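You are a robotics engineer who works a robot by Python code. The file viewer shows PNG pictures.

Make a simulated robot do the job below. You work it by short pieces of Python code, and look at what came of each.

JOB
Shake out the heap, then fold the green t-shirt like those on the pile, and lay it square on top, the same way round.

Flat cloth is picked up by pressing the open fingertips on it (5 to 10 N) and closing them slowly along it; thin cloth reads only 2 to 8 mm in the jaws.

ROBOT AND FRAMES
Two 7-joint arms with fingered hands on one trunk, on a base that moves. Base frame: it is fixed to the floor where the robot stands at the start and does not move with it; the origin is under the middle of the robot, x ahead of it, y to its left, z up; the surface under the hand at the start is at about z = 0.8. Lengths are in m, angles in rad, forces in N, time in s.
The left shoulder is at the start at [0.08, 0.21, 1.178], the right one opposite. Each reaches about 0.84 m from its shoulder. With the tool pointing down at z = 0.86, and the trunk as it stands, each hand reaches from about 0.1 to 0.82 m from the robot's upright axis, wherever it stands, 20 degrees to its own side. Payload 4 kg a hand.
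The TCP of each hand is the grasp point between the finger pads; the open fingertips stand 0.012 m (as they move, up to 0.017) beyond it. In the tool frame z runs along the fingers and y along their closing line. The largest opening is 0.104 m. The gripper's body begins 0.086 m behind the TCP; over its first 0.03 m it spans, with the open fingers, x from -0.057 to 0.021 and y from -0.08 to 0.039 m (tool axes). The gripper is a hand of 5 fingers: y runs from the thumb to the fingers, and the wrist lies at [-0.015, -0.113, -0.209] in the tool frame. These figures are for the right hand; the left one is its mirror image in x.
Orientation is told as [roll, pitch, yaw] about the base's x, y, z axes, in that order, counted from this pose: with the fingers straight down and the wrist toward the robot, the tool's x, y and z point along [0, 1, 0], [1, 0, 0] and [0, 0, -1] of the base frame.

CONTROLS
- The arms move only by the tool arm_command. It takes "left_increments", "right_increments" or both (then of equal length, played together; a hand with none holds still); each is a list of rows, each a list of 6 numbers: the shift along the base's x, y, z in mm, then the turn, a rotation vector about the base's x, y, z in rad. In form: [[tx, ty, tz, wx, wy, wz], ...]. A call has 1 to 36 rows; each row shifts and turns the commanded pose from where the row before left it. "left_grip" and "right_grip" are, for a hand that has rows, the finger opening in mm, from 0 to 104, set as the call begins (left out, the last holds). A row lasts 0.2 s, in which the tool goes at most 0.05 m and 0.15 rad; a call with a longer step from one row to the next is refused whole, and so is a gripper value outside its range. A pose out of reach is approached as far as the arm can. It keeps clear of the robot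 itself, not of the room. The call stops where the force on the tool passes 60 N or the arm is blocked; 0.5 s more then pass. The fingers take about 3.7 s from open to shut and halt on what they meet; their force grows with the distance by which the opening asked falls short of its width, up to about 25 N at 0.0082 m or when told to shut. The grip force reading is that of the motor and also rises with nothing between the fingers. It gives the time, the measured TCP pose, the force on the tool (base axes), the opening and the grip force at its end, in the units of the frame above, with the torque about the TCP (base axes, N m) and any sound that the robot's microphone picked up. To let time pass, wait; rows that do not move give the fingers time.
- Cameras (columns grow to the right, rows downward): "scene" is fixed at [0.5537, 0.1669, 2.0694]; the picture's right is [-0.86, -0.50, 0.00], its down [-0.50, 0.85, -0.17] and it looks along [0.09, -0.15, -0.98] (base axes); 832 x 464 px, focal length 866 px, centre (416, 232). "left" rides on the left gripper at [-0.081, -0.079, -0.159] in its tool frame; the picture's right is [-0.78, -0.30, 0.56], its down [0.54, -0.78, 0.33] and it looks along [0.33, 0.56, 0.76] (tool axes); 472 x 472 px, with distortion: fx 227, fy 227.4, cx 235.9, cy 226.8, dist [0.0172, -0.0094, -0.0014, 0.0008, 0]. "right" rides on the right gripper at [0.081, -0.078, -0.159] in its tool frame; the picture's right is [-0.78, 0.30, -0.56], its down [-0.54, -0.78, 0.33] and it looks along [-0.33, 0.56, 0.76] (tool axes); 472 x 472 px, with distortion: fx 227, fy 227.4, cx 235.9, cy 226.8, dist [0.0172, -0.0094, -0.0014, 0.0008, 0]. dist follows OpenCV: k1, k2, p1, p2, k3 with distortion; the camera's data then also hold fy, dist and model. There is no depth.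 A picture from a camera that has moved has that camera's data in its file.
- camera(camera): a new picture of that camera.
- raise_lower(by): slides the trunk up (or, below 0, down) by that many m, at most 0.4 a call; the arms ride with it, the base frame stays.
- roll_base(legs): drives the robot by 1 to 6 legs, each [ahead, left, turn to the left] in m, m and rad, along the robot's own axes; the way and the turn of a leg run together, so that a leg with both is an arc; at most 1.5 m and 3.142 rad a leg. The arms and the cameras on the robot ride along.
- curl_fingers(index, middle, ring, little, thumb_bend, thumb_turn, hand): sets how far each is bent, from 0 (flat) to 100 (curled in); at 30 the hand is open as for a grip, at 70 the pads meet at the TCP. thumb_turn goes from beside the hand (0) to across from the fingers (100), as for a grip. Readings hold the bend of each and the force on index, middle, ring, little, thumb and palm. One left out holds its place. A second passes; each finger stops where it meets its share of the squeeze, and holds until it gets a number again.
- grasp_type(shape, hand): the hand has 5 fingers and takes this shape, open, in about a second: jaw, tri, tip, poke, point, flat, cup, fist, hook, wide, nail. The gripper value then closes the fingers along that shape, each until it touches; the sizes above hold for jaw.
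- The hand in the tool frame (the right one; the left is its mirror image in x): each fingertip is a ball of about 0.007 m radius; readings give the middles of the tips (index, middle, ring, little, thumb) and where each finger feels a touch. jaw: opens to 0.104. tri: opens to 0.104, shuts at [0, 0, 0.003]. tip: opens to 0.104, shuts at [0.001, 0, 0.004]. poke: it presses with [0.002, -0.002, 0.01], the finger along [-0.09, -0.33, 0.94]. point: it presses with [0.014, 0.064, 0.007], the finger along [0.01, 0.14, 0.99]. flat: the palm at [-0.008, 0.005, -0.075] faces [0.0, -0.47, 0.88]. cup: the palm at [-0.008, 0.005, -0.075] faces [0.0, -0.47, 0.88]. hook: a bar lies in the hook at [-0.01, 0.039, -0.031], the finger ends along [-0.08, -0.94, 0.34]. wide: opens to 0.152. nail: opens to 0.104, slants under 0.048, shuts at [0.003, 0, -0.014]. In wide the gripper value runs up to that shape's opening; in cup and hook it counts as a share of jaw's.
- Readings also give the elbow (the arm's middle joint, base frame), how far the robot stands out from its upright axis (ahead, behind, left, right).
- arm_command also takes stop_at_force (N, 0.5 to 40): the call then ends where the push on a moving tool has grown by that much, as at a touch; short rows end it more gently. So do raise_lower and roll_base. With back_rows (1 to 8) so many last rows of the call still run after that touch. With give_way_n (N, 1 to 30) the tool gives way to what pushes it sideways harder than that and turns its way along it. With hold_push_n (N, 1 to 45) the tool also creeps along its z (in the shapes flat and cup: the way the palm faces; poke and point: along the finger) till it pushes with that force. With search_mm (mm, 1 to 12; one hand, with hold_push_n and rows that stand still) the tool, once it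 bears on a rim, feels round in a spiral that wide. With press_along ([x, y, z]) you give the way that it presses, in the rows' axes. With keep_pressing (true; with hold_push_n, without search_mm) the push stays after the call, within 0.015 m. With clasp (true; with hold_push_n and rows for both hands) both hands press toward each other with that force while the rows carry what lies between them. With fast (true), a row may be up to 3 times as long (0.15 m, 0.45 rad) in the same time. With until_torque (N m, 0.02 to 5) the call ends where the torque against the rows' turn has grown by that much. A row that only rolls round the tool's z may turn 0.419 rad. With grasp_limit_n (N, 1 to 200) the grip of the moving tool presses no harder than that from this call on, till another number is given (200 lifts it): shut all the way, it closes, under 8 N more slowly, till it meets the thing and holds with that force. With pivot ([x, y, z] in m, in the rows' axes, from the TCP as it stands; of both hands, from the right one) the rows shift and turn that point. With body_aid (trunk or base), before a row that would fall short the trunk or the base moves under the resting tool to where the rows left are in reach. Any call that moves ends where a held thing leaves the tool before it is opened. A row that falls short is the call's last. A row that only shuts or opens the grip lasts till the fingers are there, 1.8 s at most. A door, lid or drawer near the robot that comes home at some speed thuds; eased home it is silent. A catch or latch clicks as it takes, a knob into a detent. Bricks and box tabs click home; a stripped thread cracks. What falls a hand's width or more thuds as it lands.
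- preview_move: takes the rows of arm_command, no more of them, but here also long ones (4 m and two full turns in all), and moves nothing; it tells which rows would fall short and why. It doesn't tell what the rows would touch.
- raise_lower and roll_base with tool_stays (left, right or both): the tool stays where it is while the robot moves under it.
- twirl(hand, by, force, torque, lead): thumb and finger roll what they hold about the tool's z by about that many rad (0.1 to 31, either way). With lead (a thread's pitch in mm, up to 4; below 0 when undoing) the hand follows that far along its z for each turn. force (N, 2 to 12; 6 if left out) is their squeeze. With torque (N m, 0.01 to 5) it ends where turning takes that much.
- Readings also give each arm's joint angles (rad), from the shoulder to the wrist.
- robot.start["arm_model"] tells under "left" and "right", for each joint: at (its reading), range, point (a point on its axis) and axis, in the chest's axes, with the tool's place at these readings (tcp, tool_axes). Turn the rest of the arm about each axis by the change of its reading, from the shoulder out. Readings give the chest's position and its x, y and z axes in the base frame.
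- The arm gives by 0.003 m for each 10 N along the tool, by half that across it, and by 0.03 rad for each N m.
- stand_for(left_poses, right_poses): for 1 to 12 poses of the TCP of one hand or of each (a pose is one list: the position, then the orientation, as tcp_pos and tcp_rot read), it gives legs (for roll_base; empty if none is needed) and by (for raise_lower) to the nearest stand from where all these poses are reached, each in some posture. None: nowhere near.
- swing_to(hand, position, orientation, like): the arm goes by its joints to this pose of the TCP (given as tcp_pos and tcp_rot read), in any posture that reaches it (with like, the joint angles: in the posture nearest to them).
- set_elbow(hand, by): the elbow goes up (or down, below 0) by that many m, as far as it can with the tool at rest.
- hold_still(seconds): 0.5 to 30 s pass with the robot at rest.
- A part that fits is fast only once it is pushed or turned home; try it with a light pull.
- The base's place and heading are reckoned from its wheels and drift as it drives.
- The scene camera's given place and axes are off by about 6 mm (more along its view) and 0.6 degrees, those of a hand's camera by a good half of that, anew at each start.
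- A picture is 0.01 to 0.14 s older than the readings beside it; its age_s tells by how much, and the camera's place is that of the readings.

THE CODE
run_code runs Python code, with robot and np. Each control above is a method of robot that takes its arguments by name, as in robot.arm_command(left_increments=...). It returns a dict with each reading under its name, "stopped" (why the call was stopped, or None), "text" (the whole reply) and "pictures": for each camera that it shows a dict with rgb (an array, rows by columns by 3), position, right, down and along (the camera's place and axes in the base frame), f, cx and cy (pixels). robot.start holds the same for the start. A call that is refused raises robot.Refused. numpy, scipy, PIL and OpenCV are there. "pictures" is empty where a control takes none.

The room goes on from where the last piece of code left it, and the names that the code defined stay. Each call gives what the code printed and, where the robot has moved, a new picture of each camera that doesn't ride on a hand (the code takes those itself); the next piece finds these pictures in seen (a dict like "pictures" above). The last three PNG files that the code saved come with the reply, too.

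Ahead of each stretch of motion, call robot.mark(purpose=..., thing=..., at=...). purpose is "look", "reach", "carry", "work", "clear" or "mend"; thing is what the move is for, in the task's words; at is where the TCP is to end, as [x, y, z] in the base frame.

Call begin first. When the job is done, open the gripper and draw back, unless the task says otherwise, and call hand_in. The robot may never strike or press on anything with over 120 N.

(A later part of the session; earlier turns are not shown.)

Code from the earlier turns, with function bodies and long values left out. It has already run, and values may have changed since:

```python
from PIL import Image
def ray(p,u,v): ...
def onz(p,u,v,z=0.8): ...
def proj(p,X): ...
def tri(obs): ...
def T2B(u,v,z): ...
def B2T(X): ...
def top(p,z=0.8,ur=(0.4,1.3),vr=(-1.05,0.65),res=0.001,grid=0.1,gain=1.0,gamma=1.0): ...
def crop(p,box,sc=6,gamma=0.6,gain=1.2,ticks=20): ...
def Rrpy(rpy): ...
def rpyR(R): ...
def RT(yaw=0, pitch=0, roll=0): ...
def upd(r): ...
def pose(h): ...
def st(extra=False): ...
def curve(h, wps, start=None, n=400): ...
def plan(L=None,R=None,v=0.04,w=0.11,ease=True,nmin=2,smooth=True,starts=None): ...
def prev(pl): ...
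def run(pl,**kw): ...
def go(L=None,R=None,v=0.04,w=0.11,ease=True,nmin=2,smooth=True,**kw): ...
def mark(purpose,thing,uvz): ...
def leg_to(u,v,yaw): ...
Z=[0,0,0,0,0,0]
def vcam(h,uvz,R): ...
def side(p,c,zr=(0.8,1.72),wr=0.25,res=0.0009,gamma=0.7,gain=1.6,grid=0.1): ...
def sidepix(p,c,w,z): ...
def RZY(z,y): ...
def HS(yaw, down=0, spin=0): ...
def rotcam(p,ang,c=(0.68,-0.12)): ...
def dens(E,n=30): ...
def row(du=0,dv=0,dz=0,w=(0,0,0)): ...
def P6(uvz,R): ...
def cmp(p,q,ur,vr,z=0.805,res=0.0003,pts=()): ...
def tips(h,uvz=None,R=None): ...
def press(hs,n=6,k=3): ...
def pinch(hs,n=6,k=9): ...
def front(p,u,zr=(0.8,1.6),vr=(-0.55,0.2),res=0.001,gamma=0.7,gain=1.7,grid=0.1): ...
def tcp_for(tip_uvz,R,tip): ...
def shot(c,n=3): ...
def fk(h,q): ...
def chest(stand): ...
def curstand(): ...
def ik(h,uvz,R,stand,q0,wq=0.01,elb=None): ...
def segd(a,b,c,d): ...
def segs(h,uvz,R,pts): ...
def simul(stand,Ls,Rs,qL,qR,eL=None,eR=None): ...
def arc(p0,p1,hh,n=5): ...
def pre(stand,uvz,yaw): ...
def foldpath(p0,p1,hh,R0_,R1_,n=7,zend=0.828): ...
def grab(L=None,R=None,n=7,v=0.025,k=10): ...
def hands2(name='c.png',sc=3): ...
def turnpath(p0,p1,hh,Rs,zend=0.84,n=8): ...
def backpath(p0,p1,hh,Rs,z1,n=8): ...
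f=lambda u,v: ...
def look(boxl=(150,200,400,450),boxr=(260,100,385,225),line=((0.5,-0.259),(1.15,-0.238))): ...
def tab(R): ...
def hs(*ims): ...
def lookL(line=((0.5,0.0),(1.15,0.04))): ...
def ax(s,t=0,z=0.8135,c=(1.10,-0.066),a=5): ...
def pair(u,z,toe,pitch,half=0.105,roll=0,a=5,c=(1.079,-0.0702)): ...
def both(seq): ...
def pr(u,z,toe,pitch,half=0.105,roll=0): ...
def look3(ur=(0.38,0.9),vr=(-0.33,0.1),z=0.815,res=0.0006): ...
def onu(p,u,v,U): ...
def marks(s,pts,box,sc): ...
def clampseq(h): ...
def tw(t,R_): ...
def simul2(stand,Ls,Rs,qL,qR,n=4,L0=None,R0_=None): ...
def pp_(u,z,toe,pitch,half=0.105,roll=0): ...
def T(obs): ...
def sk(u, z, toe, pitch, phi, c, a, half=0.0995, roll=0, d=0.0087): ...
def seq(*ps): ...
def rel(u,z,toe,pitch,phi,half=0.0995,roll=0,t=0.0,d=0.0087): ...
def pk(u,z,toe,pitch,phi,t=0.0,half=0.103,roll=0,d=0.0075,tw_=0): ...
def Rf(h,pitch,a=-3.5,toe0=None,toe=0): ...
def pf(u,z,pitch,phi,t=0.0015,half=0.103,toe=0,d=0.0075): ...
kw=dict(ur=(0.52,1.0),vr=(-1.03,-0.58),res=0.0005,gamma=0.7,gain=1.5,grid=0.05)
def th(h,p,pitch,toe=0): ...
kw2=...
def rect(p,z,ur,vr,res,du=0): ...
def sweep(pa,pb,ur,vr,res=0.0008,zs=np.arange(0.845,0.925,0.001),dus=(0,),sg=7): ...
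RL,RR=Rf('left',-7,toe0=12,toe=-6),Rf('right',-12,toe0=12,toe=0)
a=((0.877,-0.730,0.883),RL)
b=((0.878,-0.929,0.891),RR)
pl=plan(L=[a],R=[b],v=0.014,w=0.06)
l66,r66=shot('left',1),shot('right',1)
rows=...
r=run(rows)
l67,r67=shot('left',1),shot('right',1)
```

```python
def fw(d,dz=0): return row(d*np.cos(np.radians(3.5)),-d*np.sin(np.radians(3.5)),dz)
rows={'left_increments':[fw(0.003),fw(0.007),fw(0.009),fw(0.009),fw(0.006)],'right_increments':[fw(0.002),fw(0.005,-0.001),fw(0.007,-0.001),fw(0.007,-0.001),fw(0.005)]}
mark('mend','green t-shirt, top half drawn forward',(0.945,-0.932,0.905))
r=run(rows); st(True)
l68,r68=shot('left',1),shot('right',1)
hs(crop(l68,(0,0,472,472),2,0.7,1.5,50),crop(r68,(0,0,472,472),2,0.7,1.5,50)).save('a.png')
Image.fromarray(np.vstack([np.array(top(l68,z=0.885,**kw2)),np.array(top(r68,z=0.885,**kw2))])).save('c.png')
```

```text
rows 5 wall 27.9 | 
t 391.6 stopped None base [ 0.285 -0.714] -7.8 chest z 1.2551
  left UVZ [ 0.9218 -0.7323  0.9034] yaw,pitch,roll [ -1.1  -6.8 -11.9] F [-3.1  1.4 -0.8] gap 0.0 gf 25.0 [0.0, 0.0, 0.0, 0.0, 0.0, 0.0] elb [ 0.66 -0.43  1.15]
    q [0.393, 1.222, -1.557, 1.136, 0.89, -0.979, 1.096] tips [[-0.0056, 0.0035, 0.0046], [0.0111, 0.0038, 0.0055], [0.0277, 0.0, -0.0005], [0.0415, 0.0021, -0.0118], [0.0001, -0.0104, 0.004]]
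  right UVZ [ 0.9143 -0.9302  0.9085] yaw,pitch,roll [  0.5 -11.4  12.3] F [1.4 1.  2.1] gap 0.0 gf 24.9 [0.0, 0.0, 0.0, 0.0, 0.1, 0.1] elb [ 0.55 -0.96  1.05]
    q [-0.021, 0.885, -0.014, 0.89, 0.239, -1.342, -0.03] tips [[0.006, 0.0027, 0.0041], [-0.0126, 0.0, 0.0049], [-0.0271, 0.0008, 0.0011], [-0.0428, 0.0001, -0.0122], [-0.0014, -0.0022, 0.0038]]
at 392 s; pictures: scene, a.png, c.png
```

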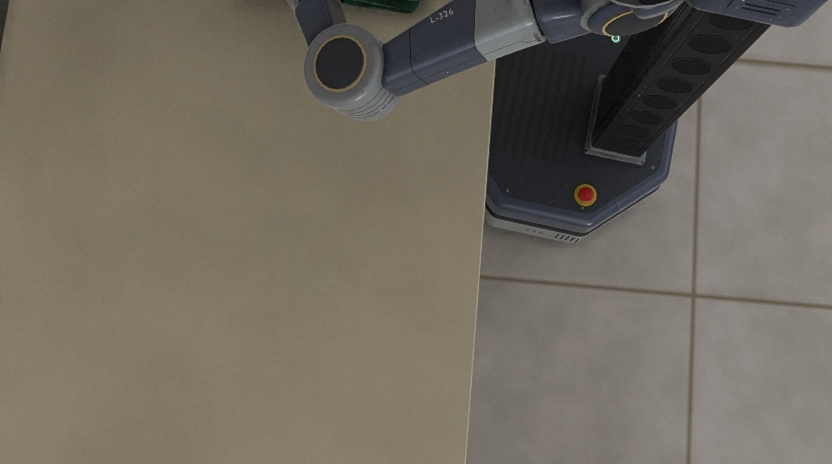

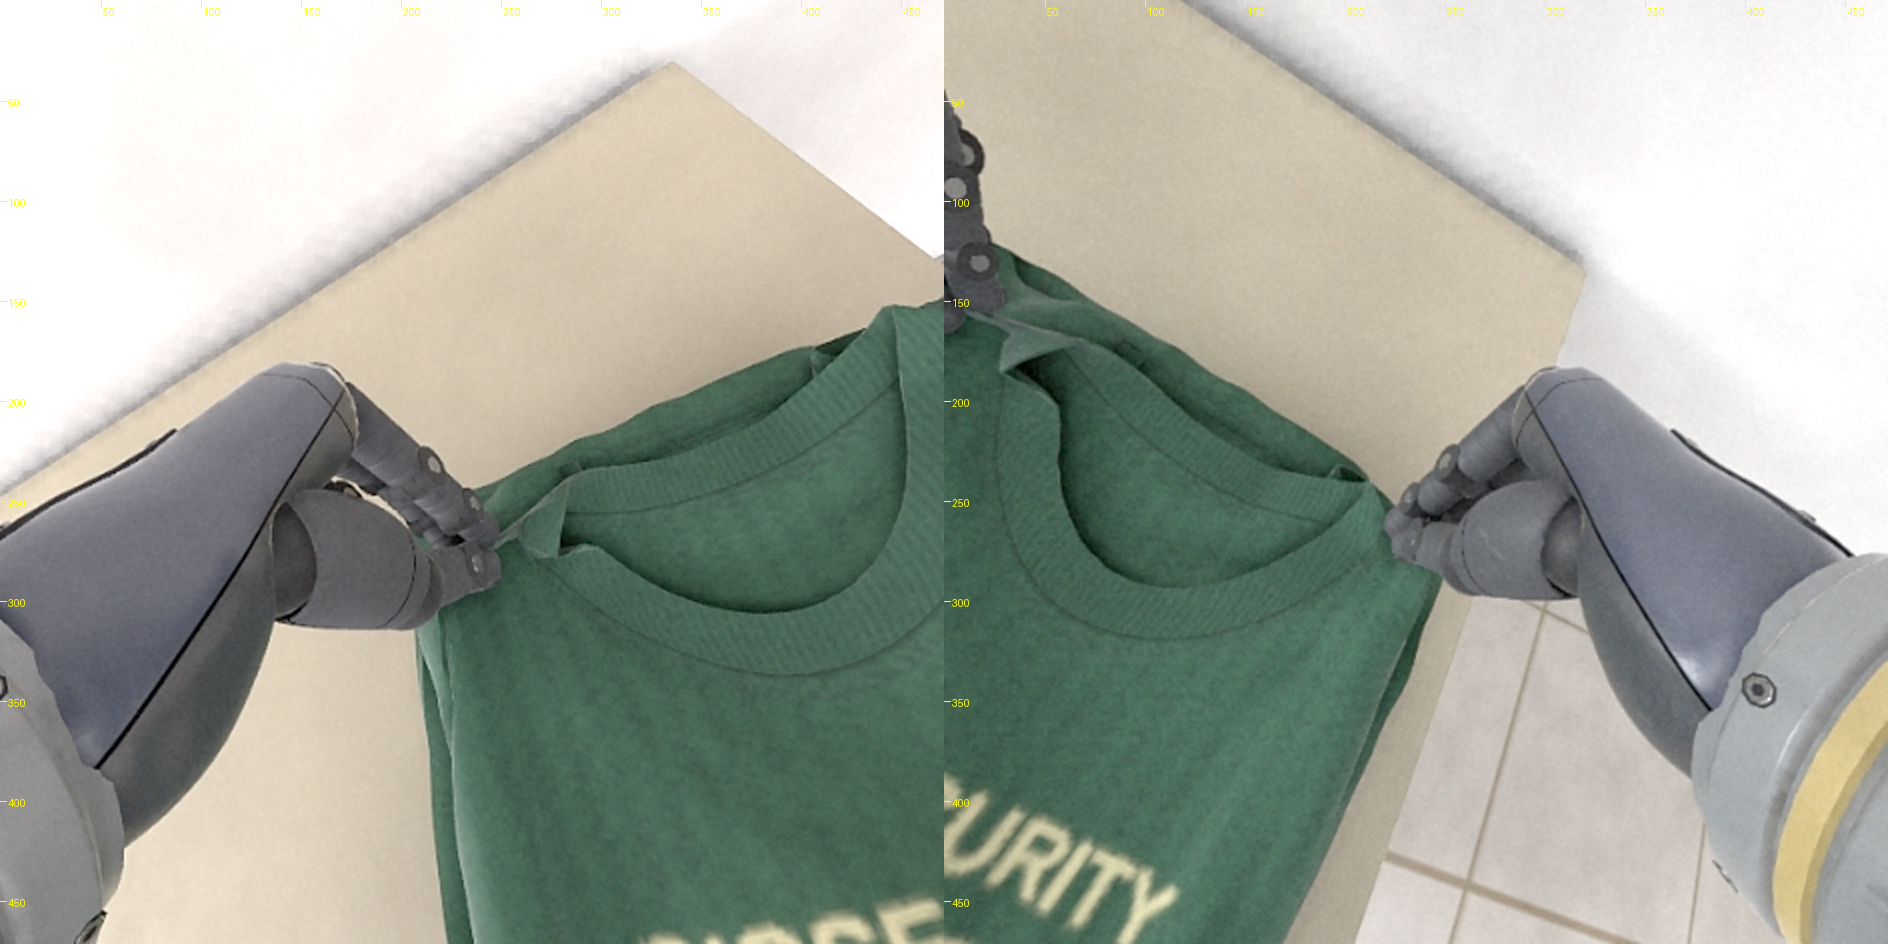

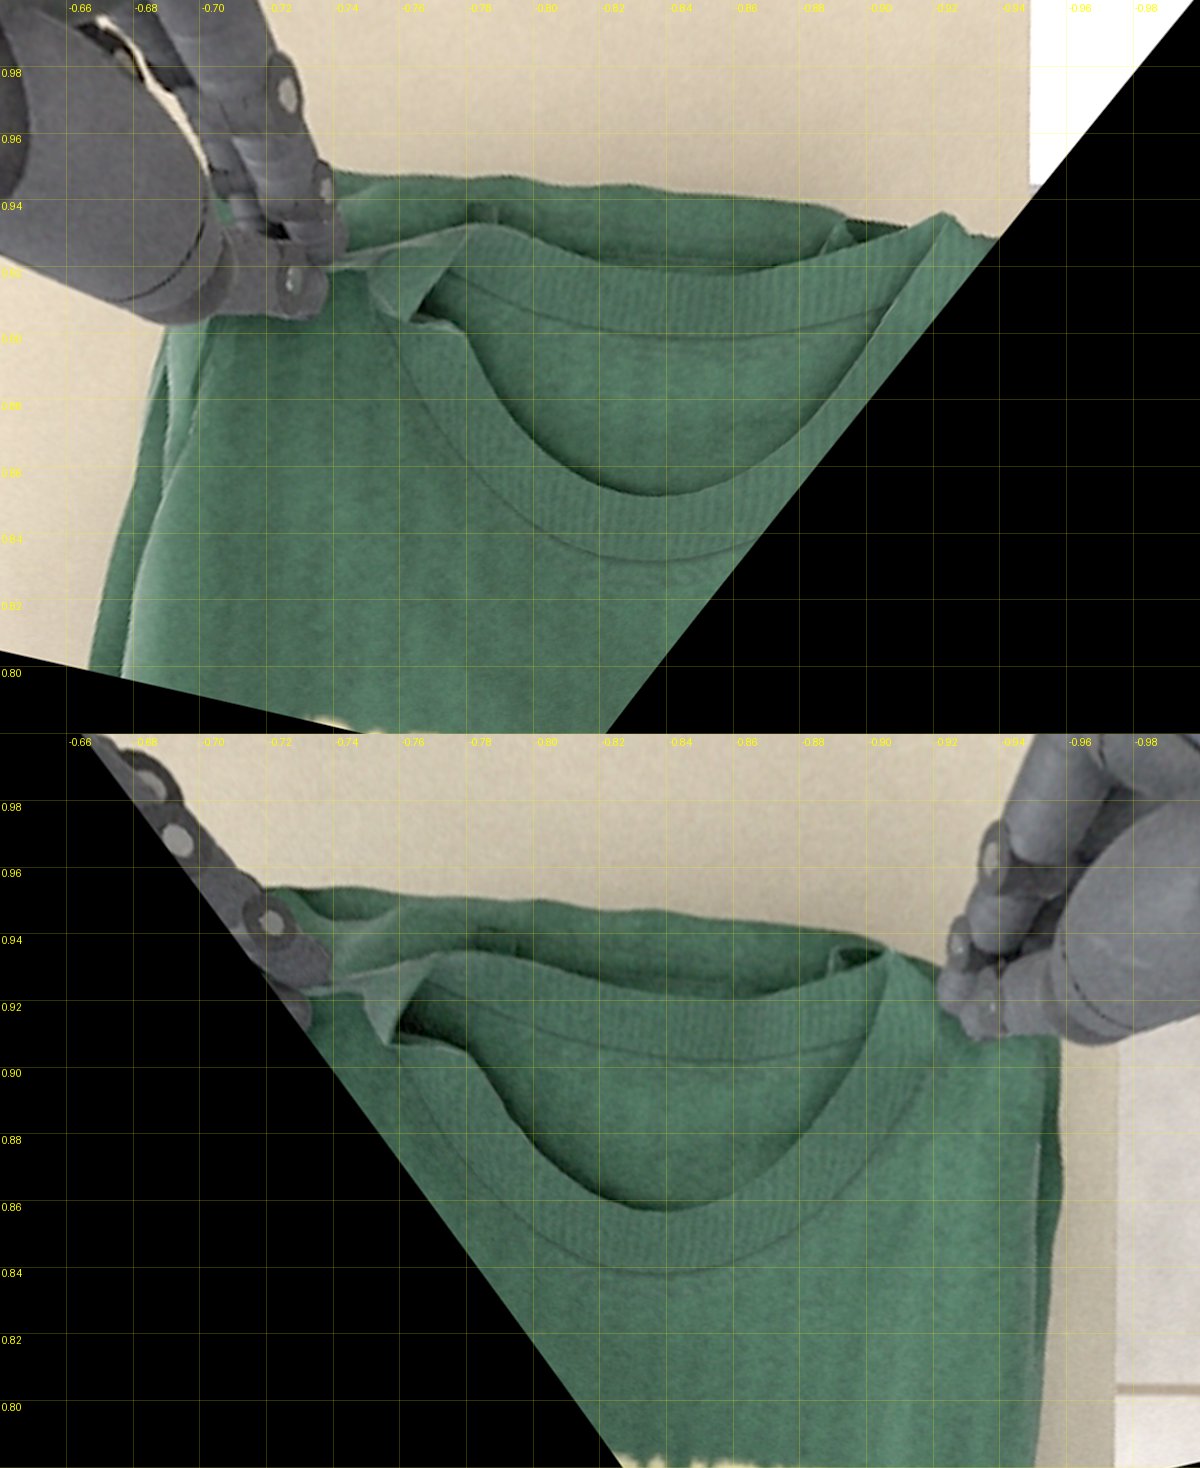

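```python
rows={'left_increments':[fw(0.004),fw(0.008),fw(0.009,-0.002),fw(0.008,-0.004),fw(0.004,-0.004)],'right_increments':[fw(0.004),fw(0.008,-0.001),fw(0.009,-0.004),fw(0.007,-0.006),fw(0.003,-0.005)]}
r=run(rows); st(True)
l69,r69=shot('left',1),shot('right',1)
hs(crop(l69,(0,0,472,472),2,0.7,1.5,50),crop(r69,(0,0,472,472),2,0.7,1.5,50)).save('a.png')
Image.fromarray(np.vstack([np.array(top(l69,z=0.885,**kw2)),np.array(top(r69,z=0.885,**kw2))])).save('c.png')
```

```text
rows 5 wall 19.6 | 
t 393.0 stopped None base [ 0.285 -0.714] -7.8 chest z 1.2551
  left UVZ [ 0.9546 -0.7346  0.8927] yaw,pitch,roll [ -1.1  -6.8 -11.9] F [-2.2  1.4 -0.5] gap 0.0 gf 25.2 [0.0, 0.0, 0.0, 0.0, 0.0, 0.0] elb [ 0.67 -0.45  1.15]
    q [0.304, 1.218, -1.51, 0.935, 0.949, -0.916, 0.972] tips [[-0.0056, 0.0035, 0.0046], [0.0111, 0.0038, 0.0055], [0.0277, 0.0, -0.0005], [0.0415, 0.0021, -0.0118], [0.0001, -0.0104, 0.004]]
  right UVZ [ 0.9453 -0.9318  0.8924] yaw,pitch,roll [  0.5 -11.5  12.3] F [-1.1  0.3  0.2] gap 0.0 gf 25.4 [0.1, 0.0, 0.0, 0.1, 0.1, 0.0] elb [ 0.57 -0.96  1.08]
    q [-0.028, 1.002, -0.01, 0.63, 0.246, -1.201, -0.063] tips [[0.006, 0.0027, 0.0041], [-0.0126, 0.0, 0.0049], [-0.0271, 0.0008, 0.0011], [-0.0428, 0.0001, -0.0122], [-0.0014, -0.0022, 0.0038]]
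at 393 s; pictures: scene, a.png, c.png
```

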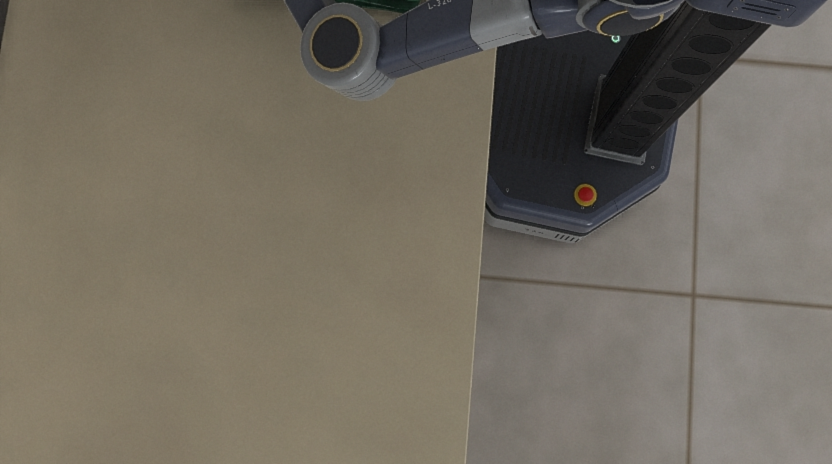

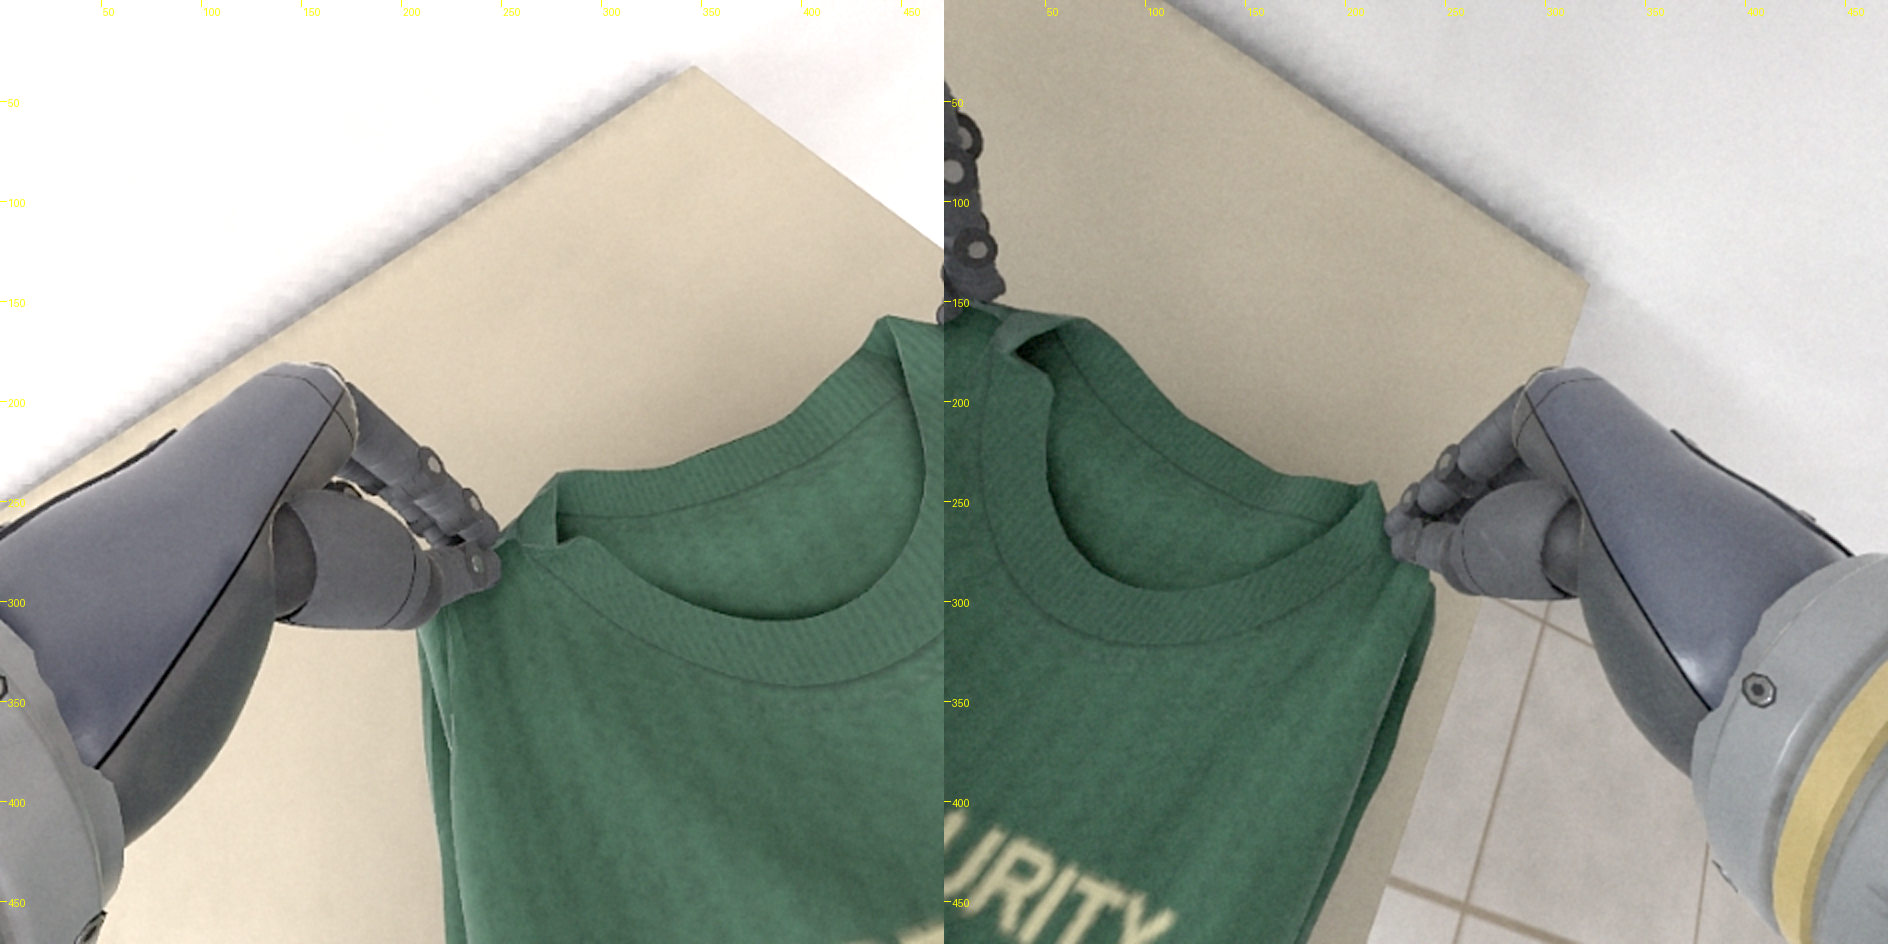

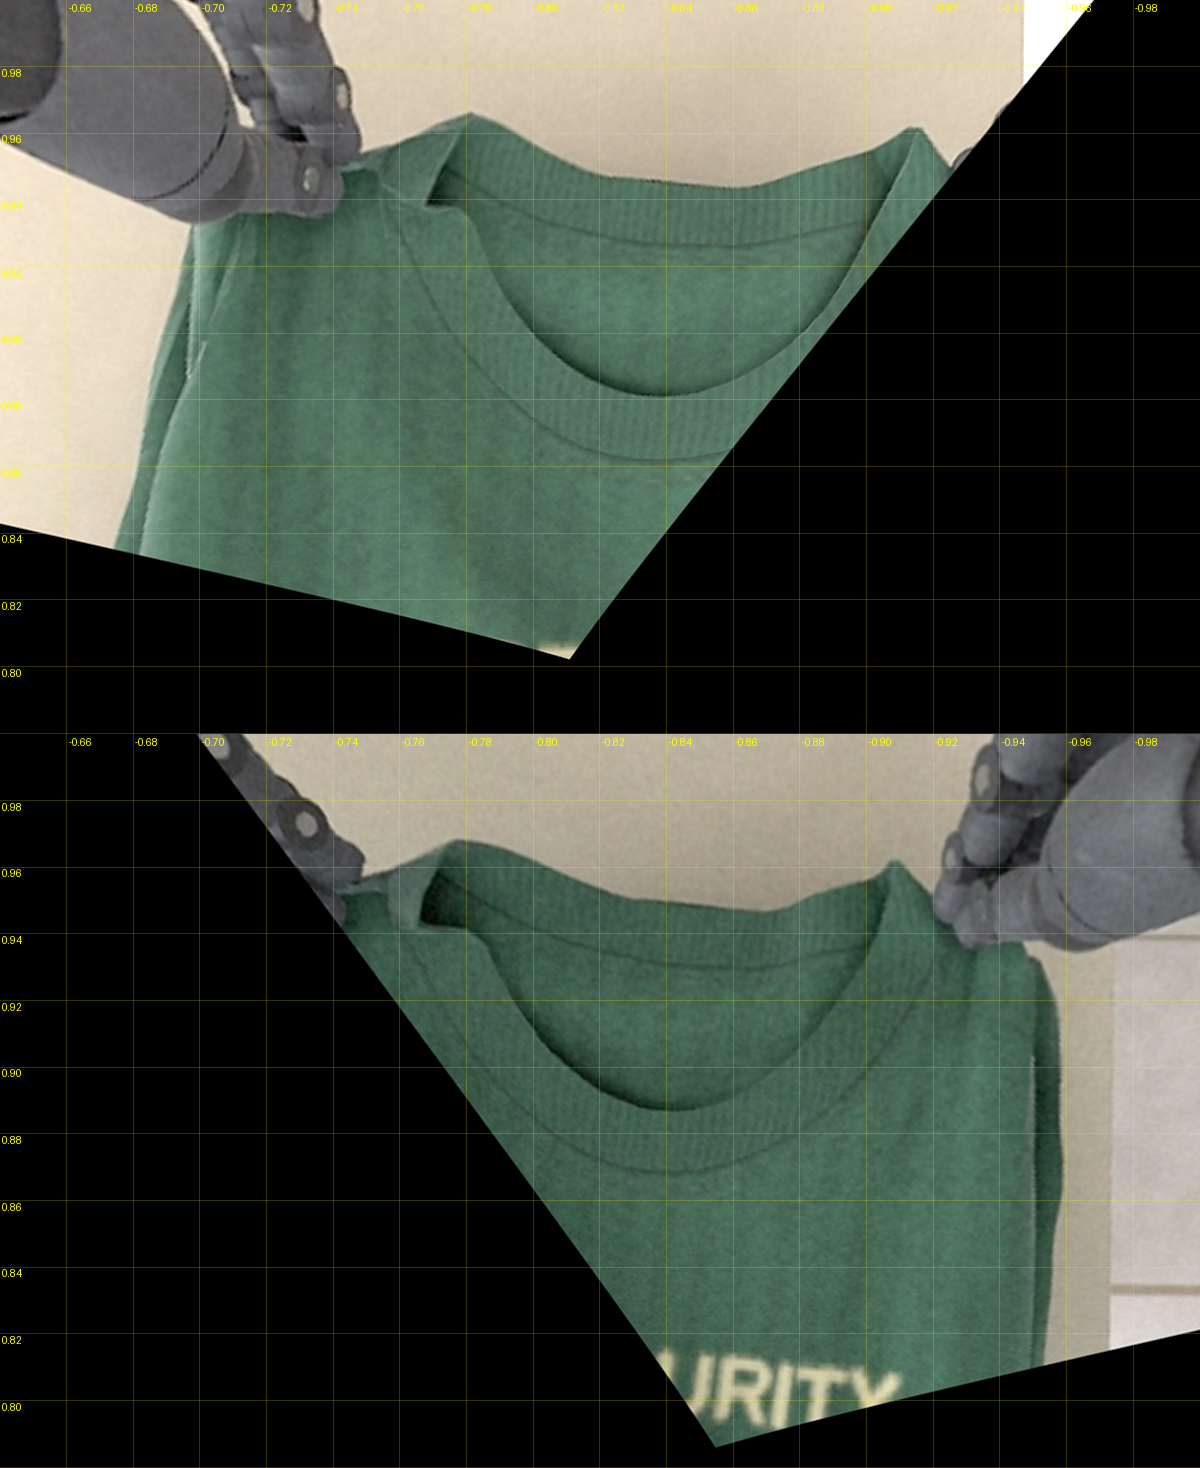

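```python
rows={h+'_increments':[fw(0.006),fw(0.007),fw(0.007),fw(0.007,0.001),fw(0.007,0.004),fw(0.006,0.012)] for h in('left','right')}
mark('clear','green t-shirt',(0.985,-0.934,0.91))
r=run(rows,left_grip=40,right_grip=40); st()
l70,r70=shot('left',1),shot('right',1)
Image.fromarray(np.vstack([np.array(top(l70,z=0.885,**kw2)),np.array(top(r70,z=0.885,**kw2))])).save('b.png')
Ls,Rs=seq(pk(0.97,0.97,5,-2,90,half=0.102,roll=12,d=0,t=-0.005),pk(0.87,1.03,8,2,90,half=0.107,roll=10,d=0),pk(0.74,1.05,10,5,90,half=0.112,roll=8,d=0))
pl=plan(L=Ls,R=Rs,v=0.04,w=0.1); r=prev(pl)
if 'every row' in r['text']:
    mark('mend','green t-shirt, its fold (to draw it flush with the pile)',Rs[-1][0])
    r=run(pl); st()
    l71,r71=shot('left',3),shot('right',3)
    hs(crop(l71,(0,0,472,472),2,0.7,1.5,50),crop(r71,(0,0,472,472),2,0.7,1.5,50)).save('a.png')
    hs(top(l71,z=0.88,**kw),top(r71,z=0.88,**kw)).save('c.png')
```

```text
rows 6 wall 28.0 | 
t 395.5 stopped None base [ 0.285 -0.714] -7.8 chest z 1.2556
  left UVZ [ 0.9944 -0.7368  0.9101] yaw,pitch,roll [ -1.1  -6.8 -11.9] F [-2.9  1.1 -1.8] gap 0.0401 gf 0.1 [0.0, 0.1, 0.1, 0.1, 0.1, 0.0] elb [ 0.68 -0.48  1.17]
  right UVZ [ 0.9842 -0.9344  0.909 ] yaw,pitch,roll [  0.5 -11.4  12.2] F [1.1 1.1 0.7] gap 0.0391 gf 0.0 [0.0, 0.0, 0.1, 0.1, 0.1, 0.1] elb [ 0.61 -0.96  1.14]
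PREVIEW every row is in reach
left fingertips at the last pose, as now bent (base frame): [[1.001, -0.314, 1.05], [0.998, -0.298, 1.047], [0.995, -0.28, 1.049], [0.993, -0.264, 1.059], [0.946, -0.319, 1.045]]
right fingertips at the last pose, as now bent (base frame): [[1.076, -0.502, 1.049], [1.085, -0.516, 1.047], [1.095, -0.53, 1.049], [1.104, -0.544, 1.059], [1.033, -0.536, 1.045]]
rows 10 wall 3.6 | 
t 398.5 stopped None base [ 0.285 -0.714] -7.8 chest z 1.2554
  left UVZ [ 0.7472 -0.6974  1.0503] yaw,pitch,roll [-13.4   5.1  -8.2] F [-0.1  0.5 -0.4] gap 0.0401 gf 0.0 [0.0, 0.0, 0.0, 0.1, 0.0, 0.0] elb [ 0.62 -0.33  1.2 ]
  right UVZ [ 0.7342 -0.9212  1.0501] yaw,pitch,roll [6.2 5.  8.1] F [0.8 0.4 1.2] gap 0.0392 gf 0.0 [0.0, 0.0, 0.0, 0.0, 0.1, 0.0] elb [ 0.46 -0.95  0.98]
at 399 s; pictures: scene, b.png, a.png, c.png
```

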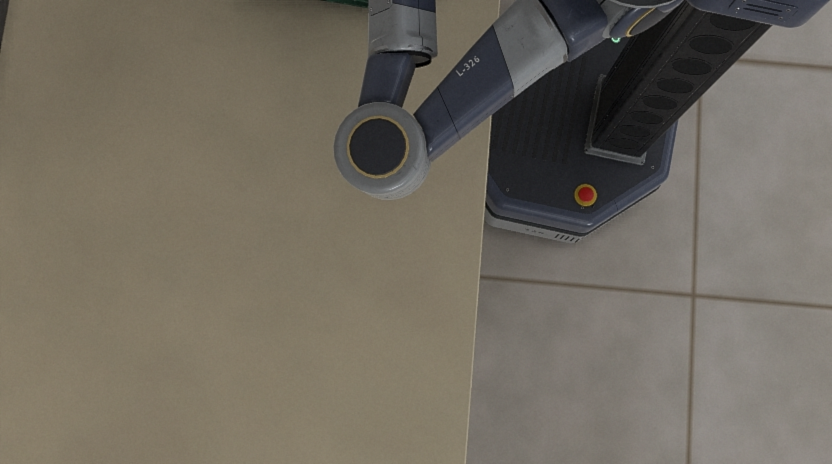

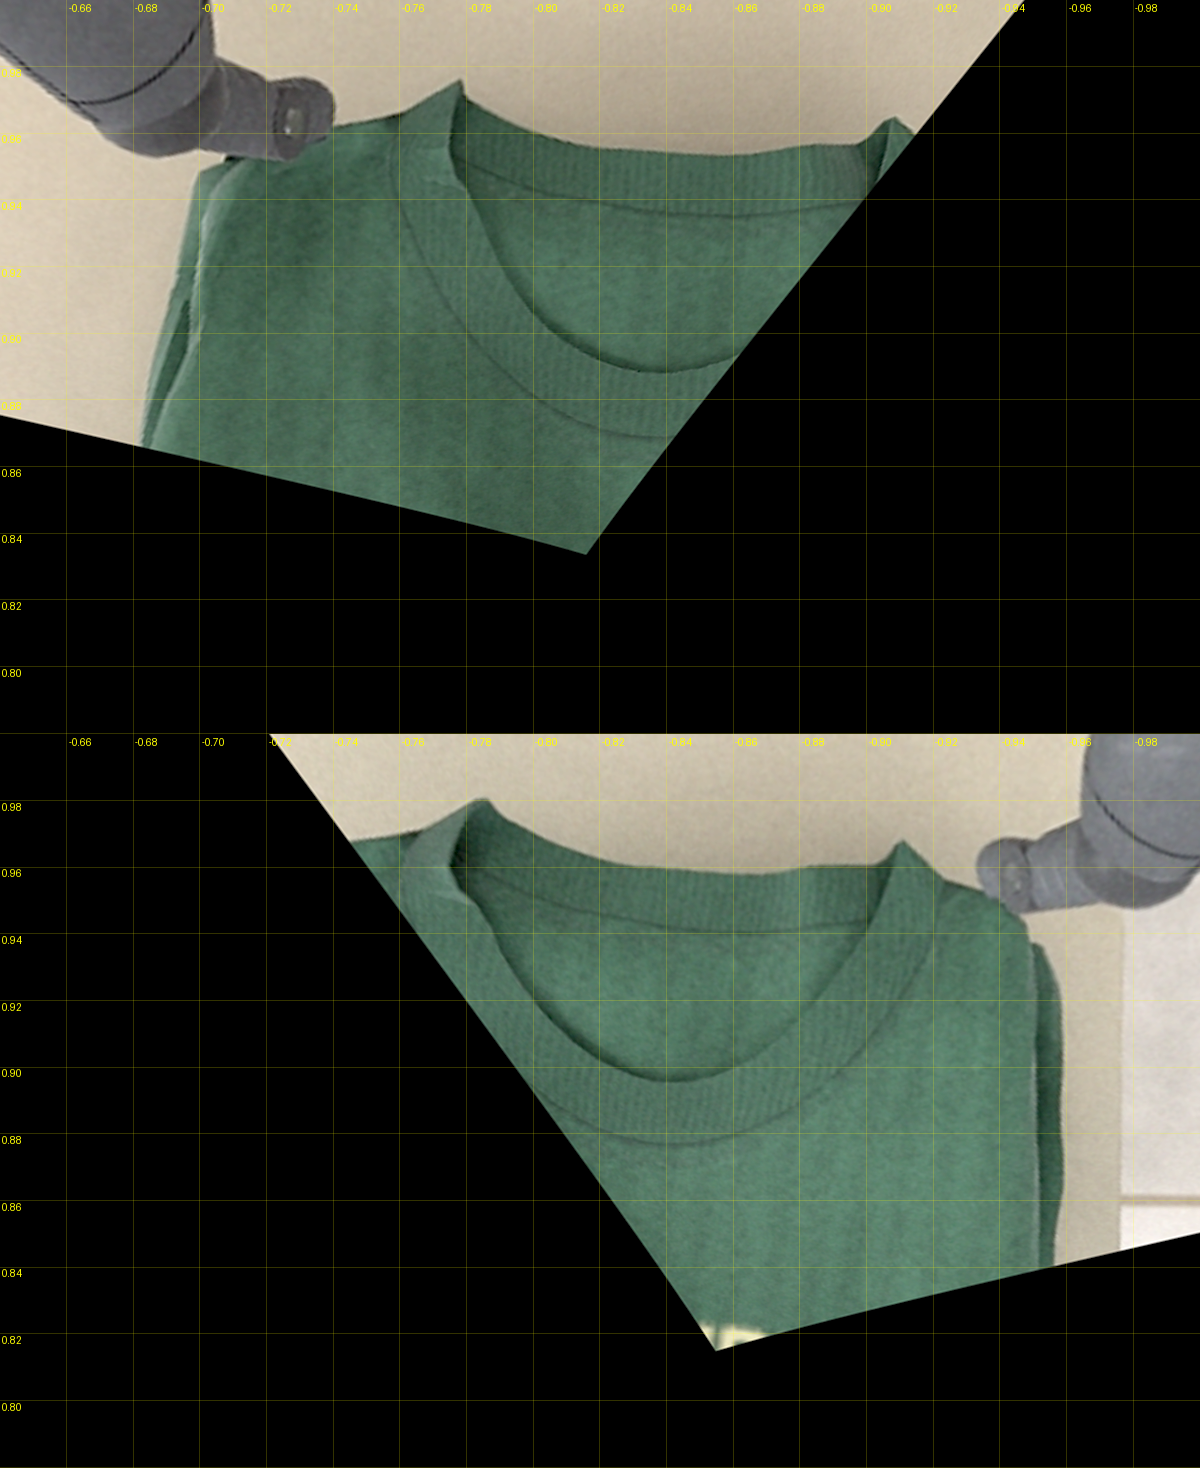

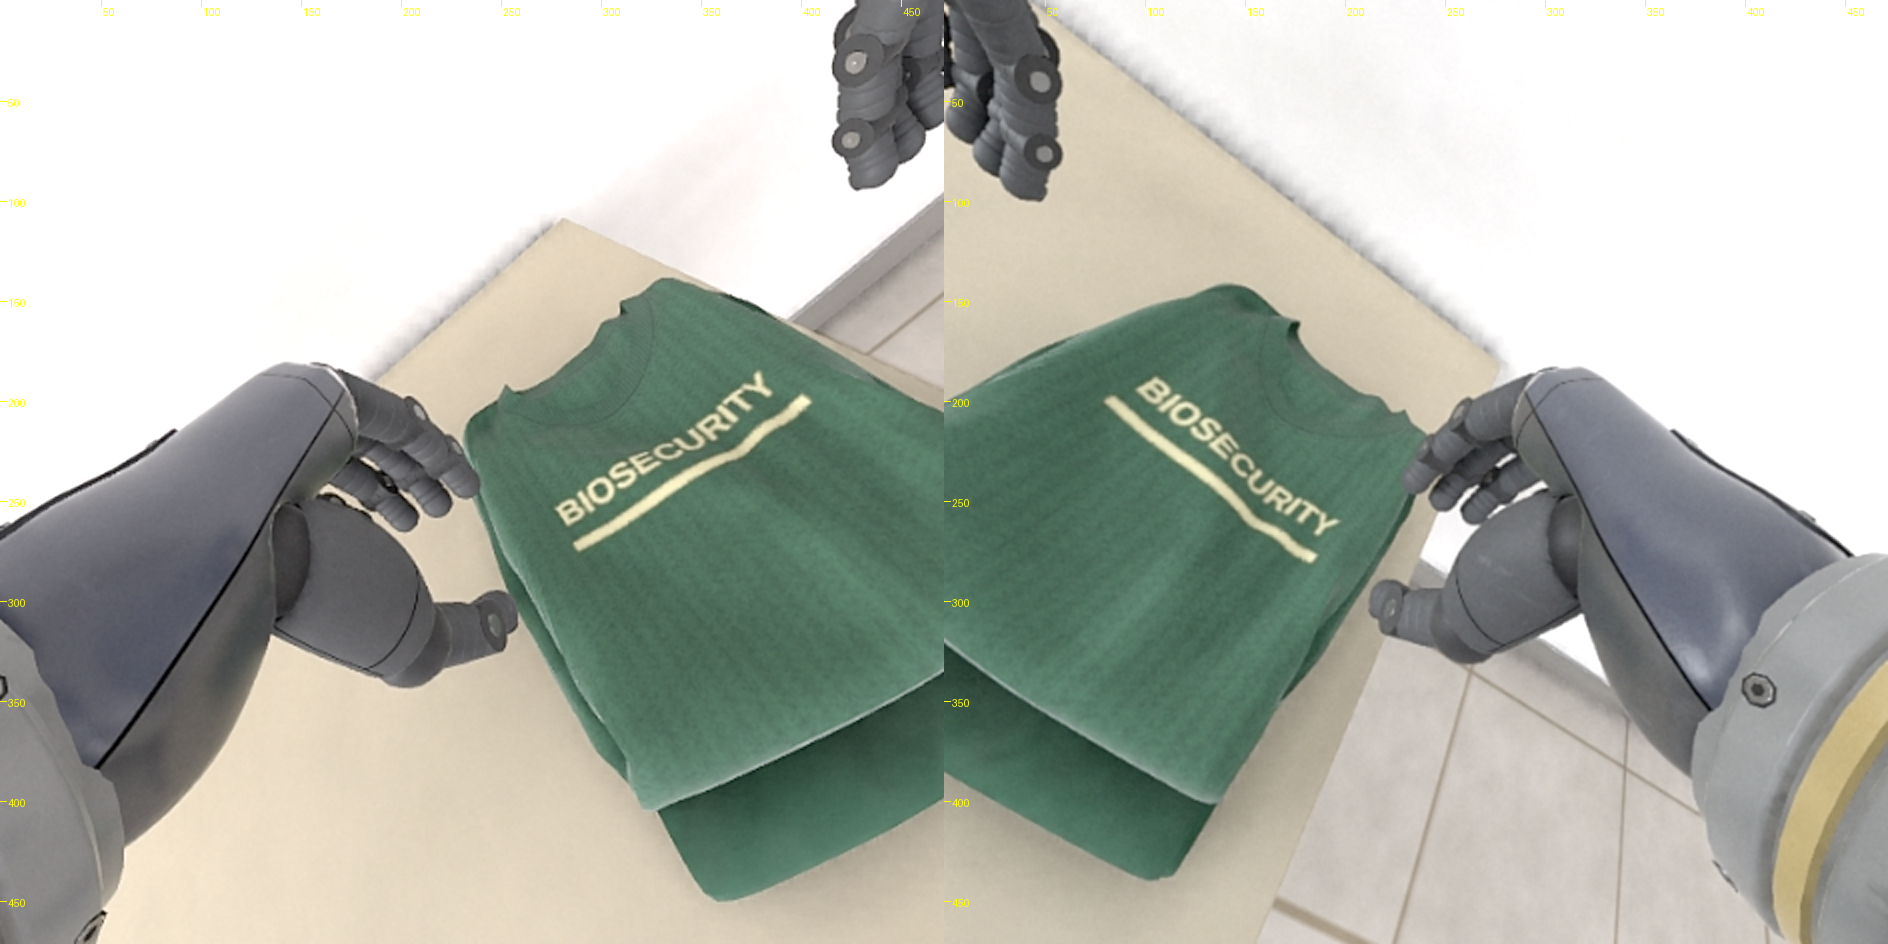

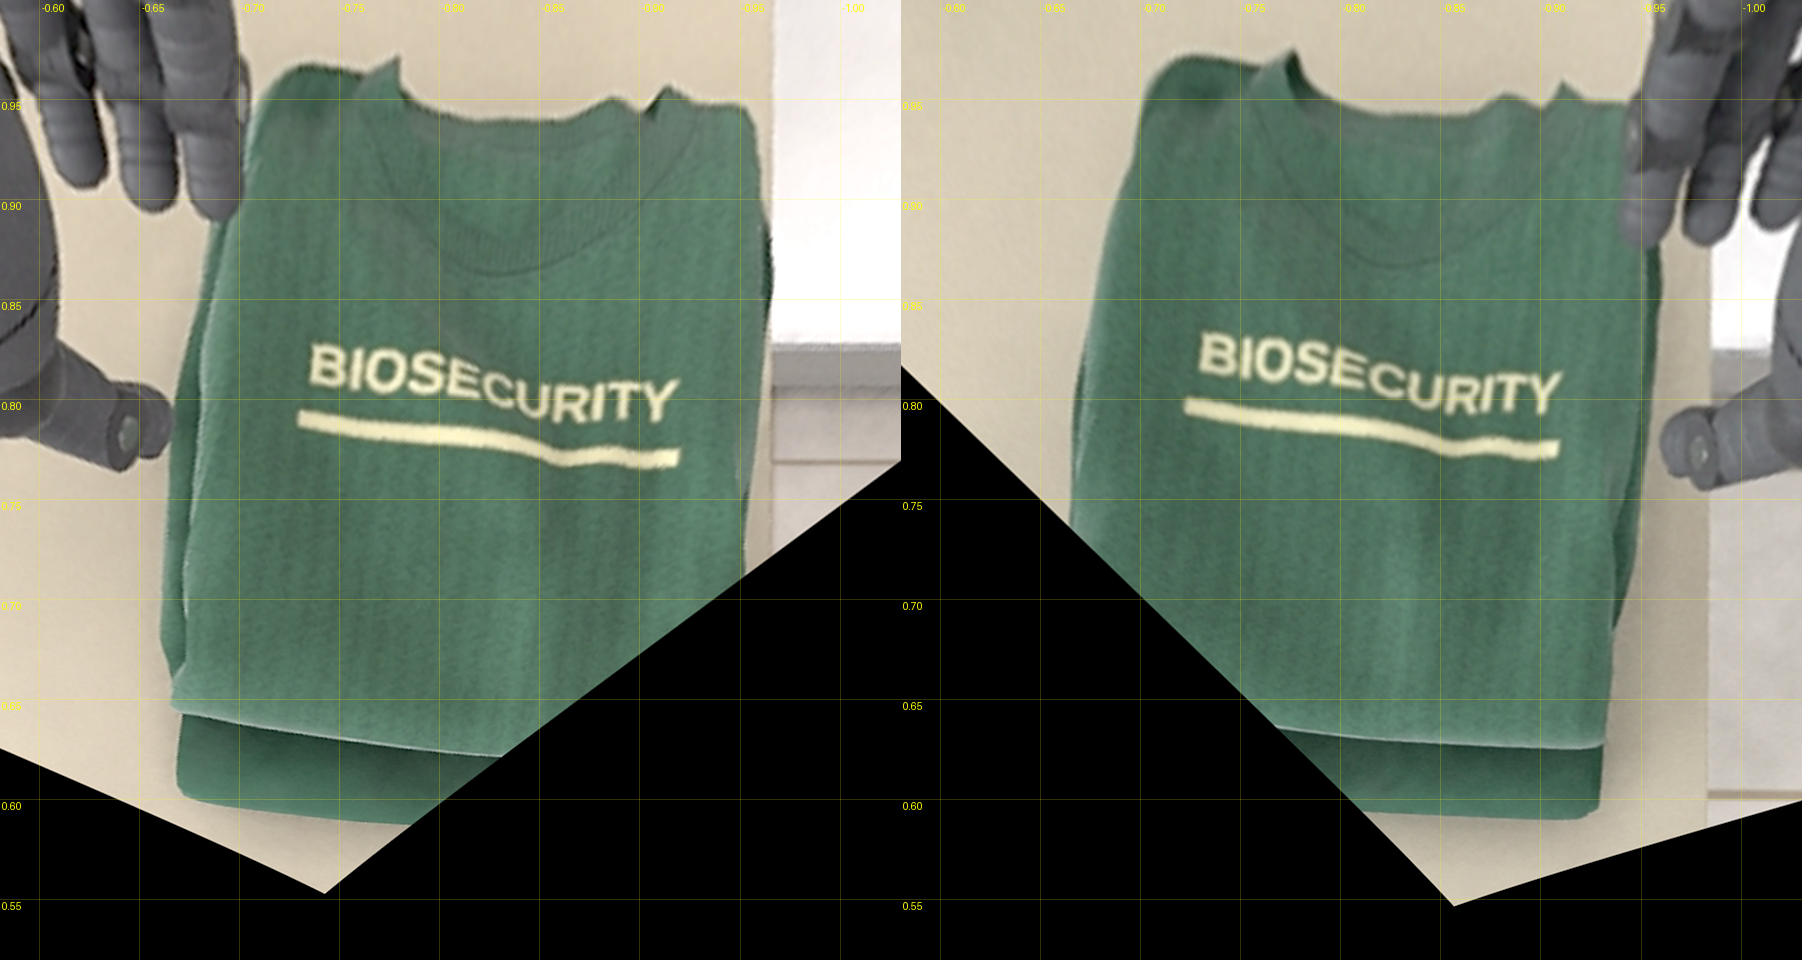

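```python
RL,RR=RT(-4.5-14,40),RT(-4.5+14,40)
Ls=[((0.675,-0.702,0.975),RT(-17,24,-3)),((0.643,-0.708,0.912),RL)]
Rs=[((0.660,-0.900,0.975),RT(8,24,3)),((0.627,-0.892,0.912),RR)]
r=prev(plan(L=Ls+[((0.655,-0.709,0.877),RL),((0.61,-0.706,0.88),RL)],R=Rs+[((0.639,-0.893,0.877),RR),((0.60,-0.89,0.88),RR)],v=0.035,w=0.1))
if 'every row' in r['text']:
    mark('mend','green t-shirt, its fold (to draw it flush with the pile)',Rs[-1][0])
    r=go(L=Ls,R=Rs,v=0.035,w=0.1); st()
    print(np.round(tips('left'),3)); print(np.round(tips('right'),3))
    l72,r72=shot('left',3),shot('right',3)
    hs(crop(l72,(0,0,472,472),2,0.7,1.5,50),crop(r72,(0,0,472,472),2,0.7,1.5,50)).save('a.png')
```

```text
PREVIEW every row is in reach
left fingertips at the last pose, as now bent (base frame): [[0.876, -0.383, 0.894], [0.874, -0.366, 0.894], [0.87, -0.349, 0.898], [0.863, -0.335, 0.908], [0.833, -0.382, 0.859]]
right fingertips at the last pose, as now bent (base frame): [[0.938, -0.532, 0.894], [0.947, -0.546, 0.894], [0.955, -0.56, 0.898], [0.958, -0.577, 0.908], [0.906, -0.562, 0.86]]
rows 8 wall 4.1 | 
t 403.0 stopped None base [ 0.285 -0.714] -7.8 chest z 1.2557
  left UVZ [ 0.6424 -0.7087  0.9124] yaw,pitch,roll [-18.7  39.9   0. ] F [ 1.5 -0.9 -1.5] gap 0.0401 gf 0.0 [0.0, 0.0, 0.1, 0.0, 0.1, 0.0] elb [ 0.16 -0.54  1.07]
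  right UVZ [ 0.6263 -0.893   0.9121] yaw,pitch,roll [ 9.5 39.9 -0.1] F [ 2.3  0.8 -0.1] gap 0.0392 gf 0.0 [0.0, 0.1, 0.0, 0.0, 0.0, 0.1] elb [ 0.12 -1.    1.06]
[[ 0.662 -0.721  0.927]
 [ 0.668 -0.706  0.927]
 [ 0.672 -0.689  0.931]
 [ 0.671 -0.673  0.941]
 [ 0.624 -0.703  0.892]]
[[ 0.648 -0.883  0.927]
 [ 0.651 -0.9    0.926]
 [ 0.652 -0.916  0.93 ]
 [ 0.647 -0.933  0.94 ]
 [ 0.607 -0.896  0.892]]
at 403 s; pictures: scene, a.png
```

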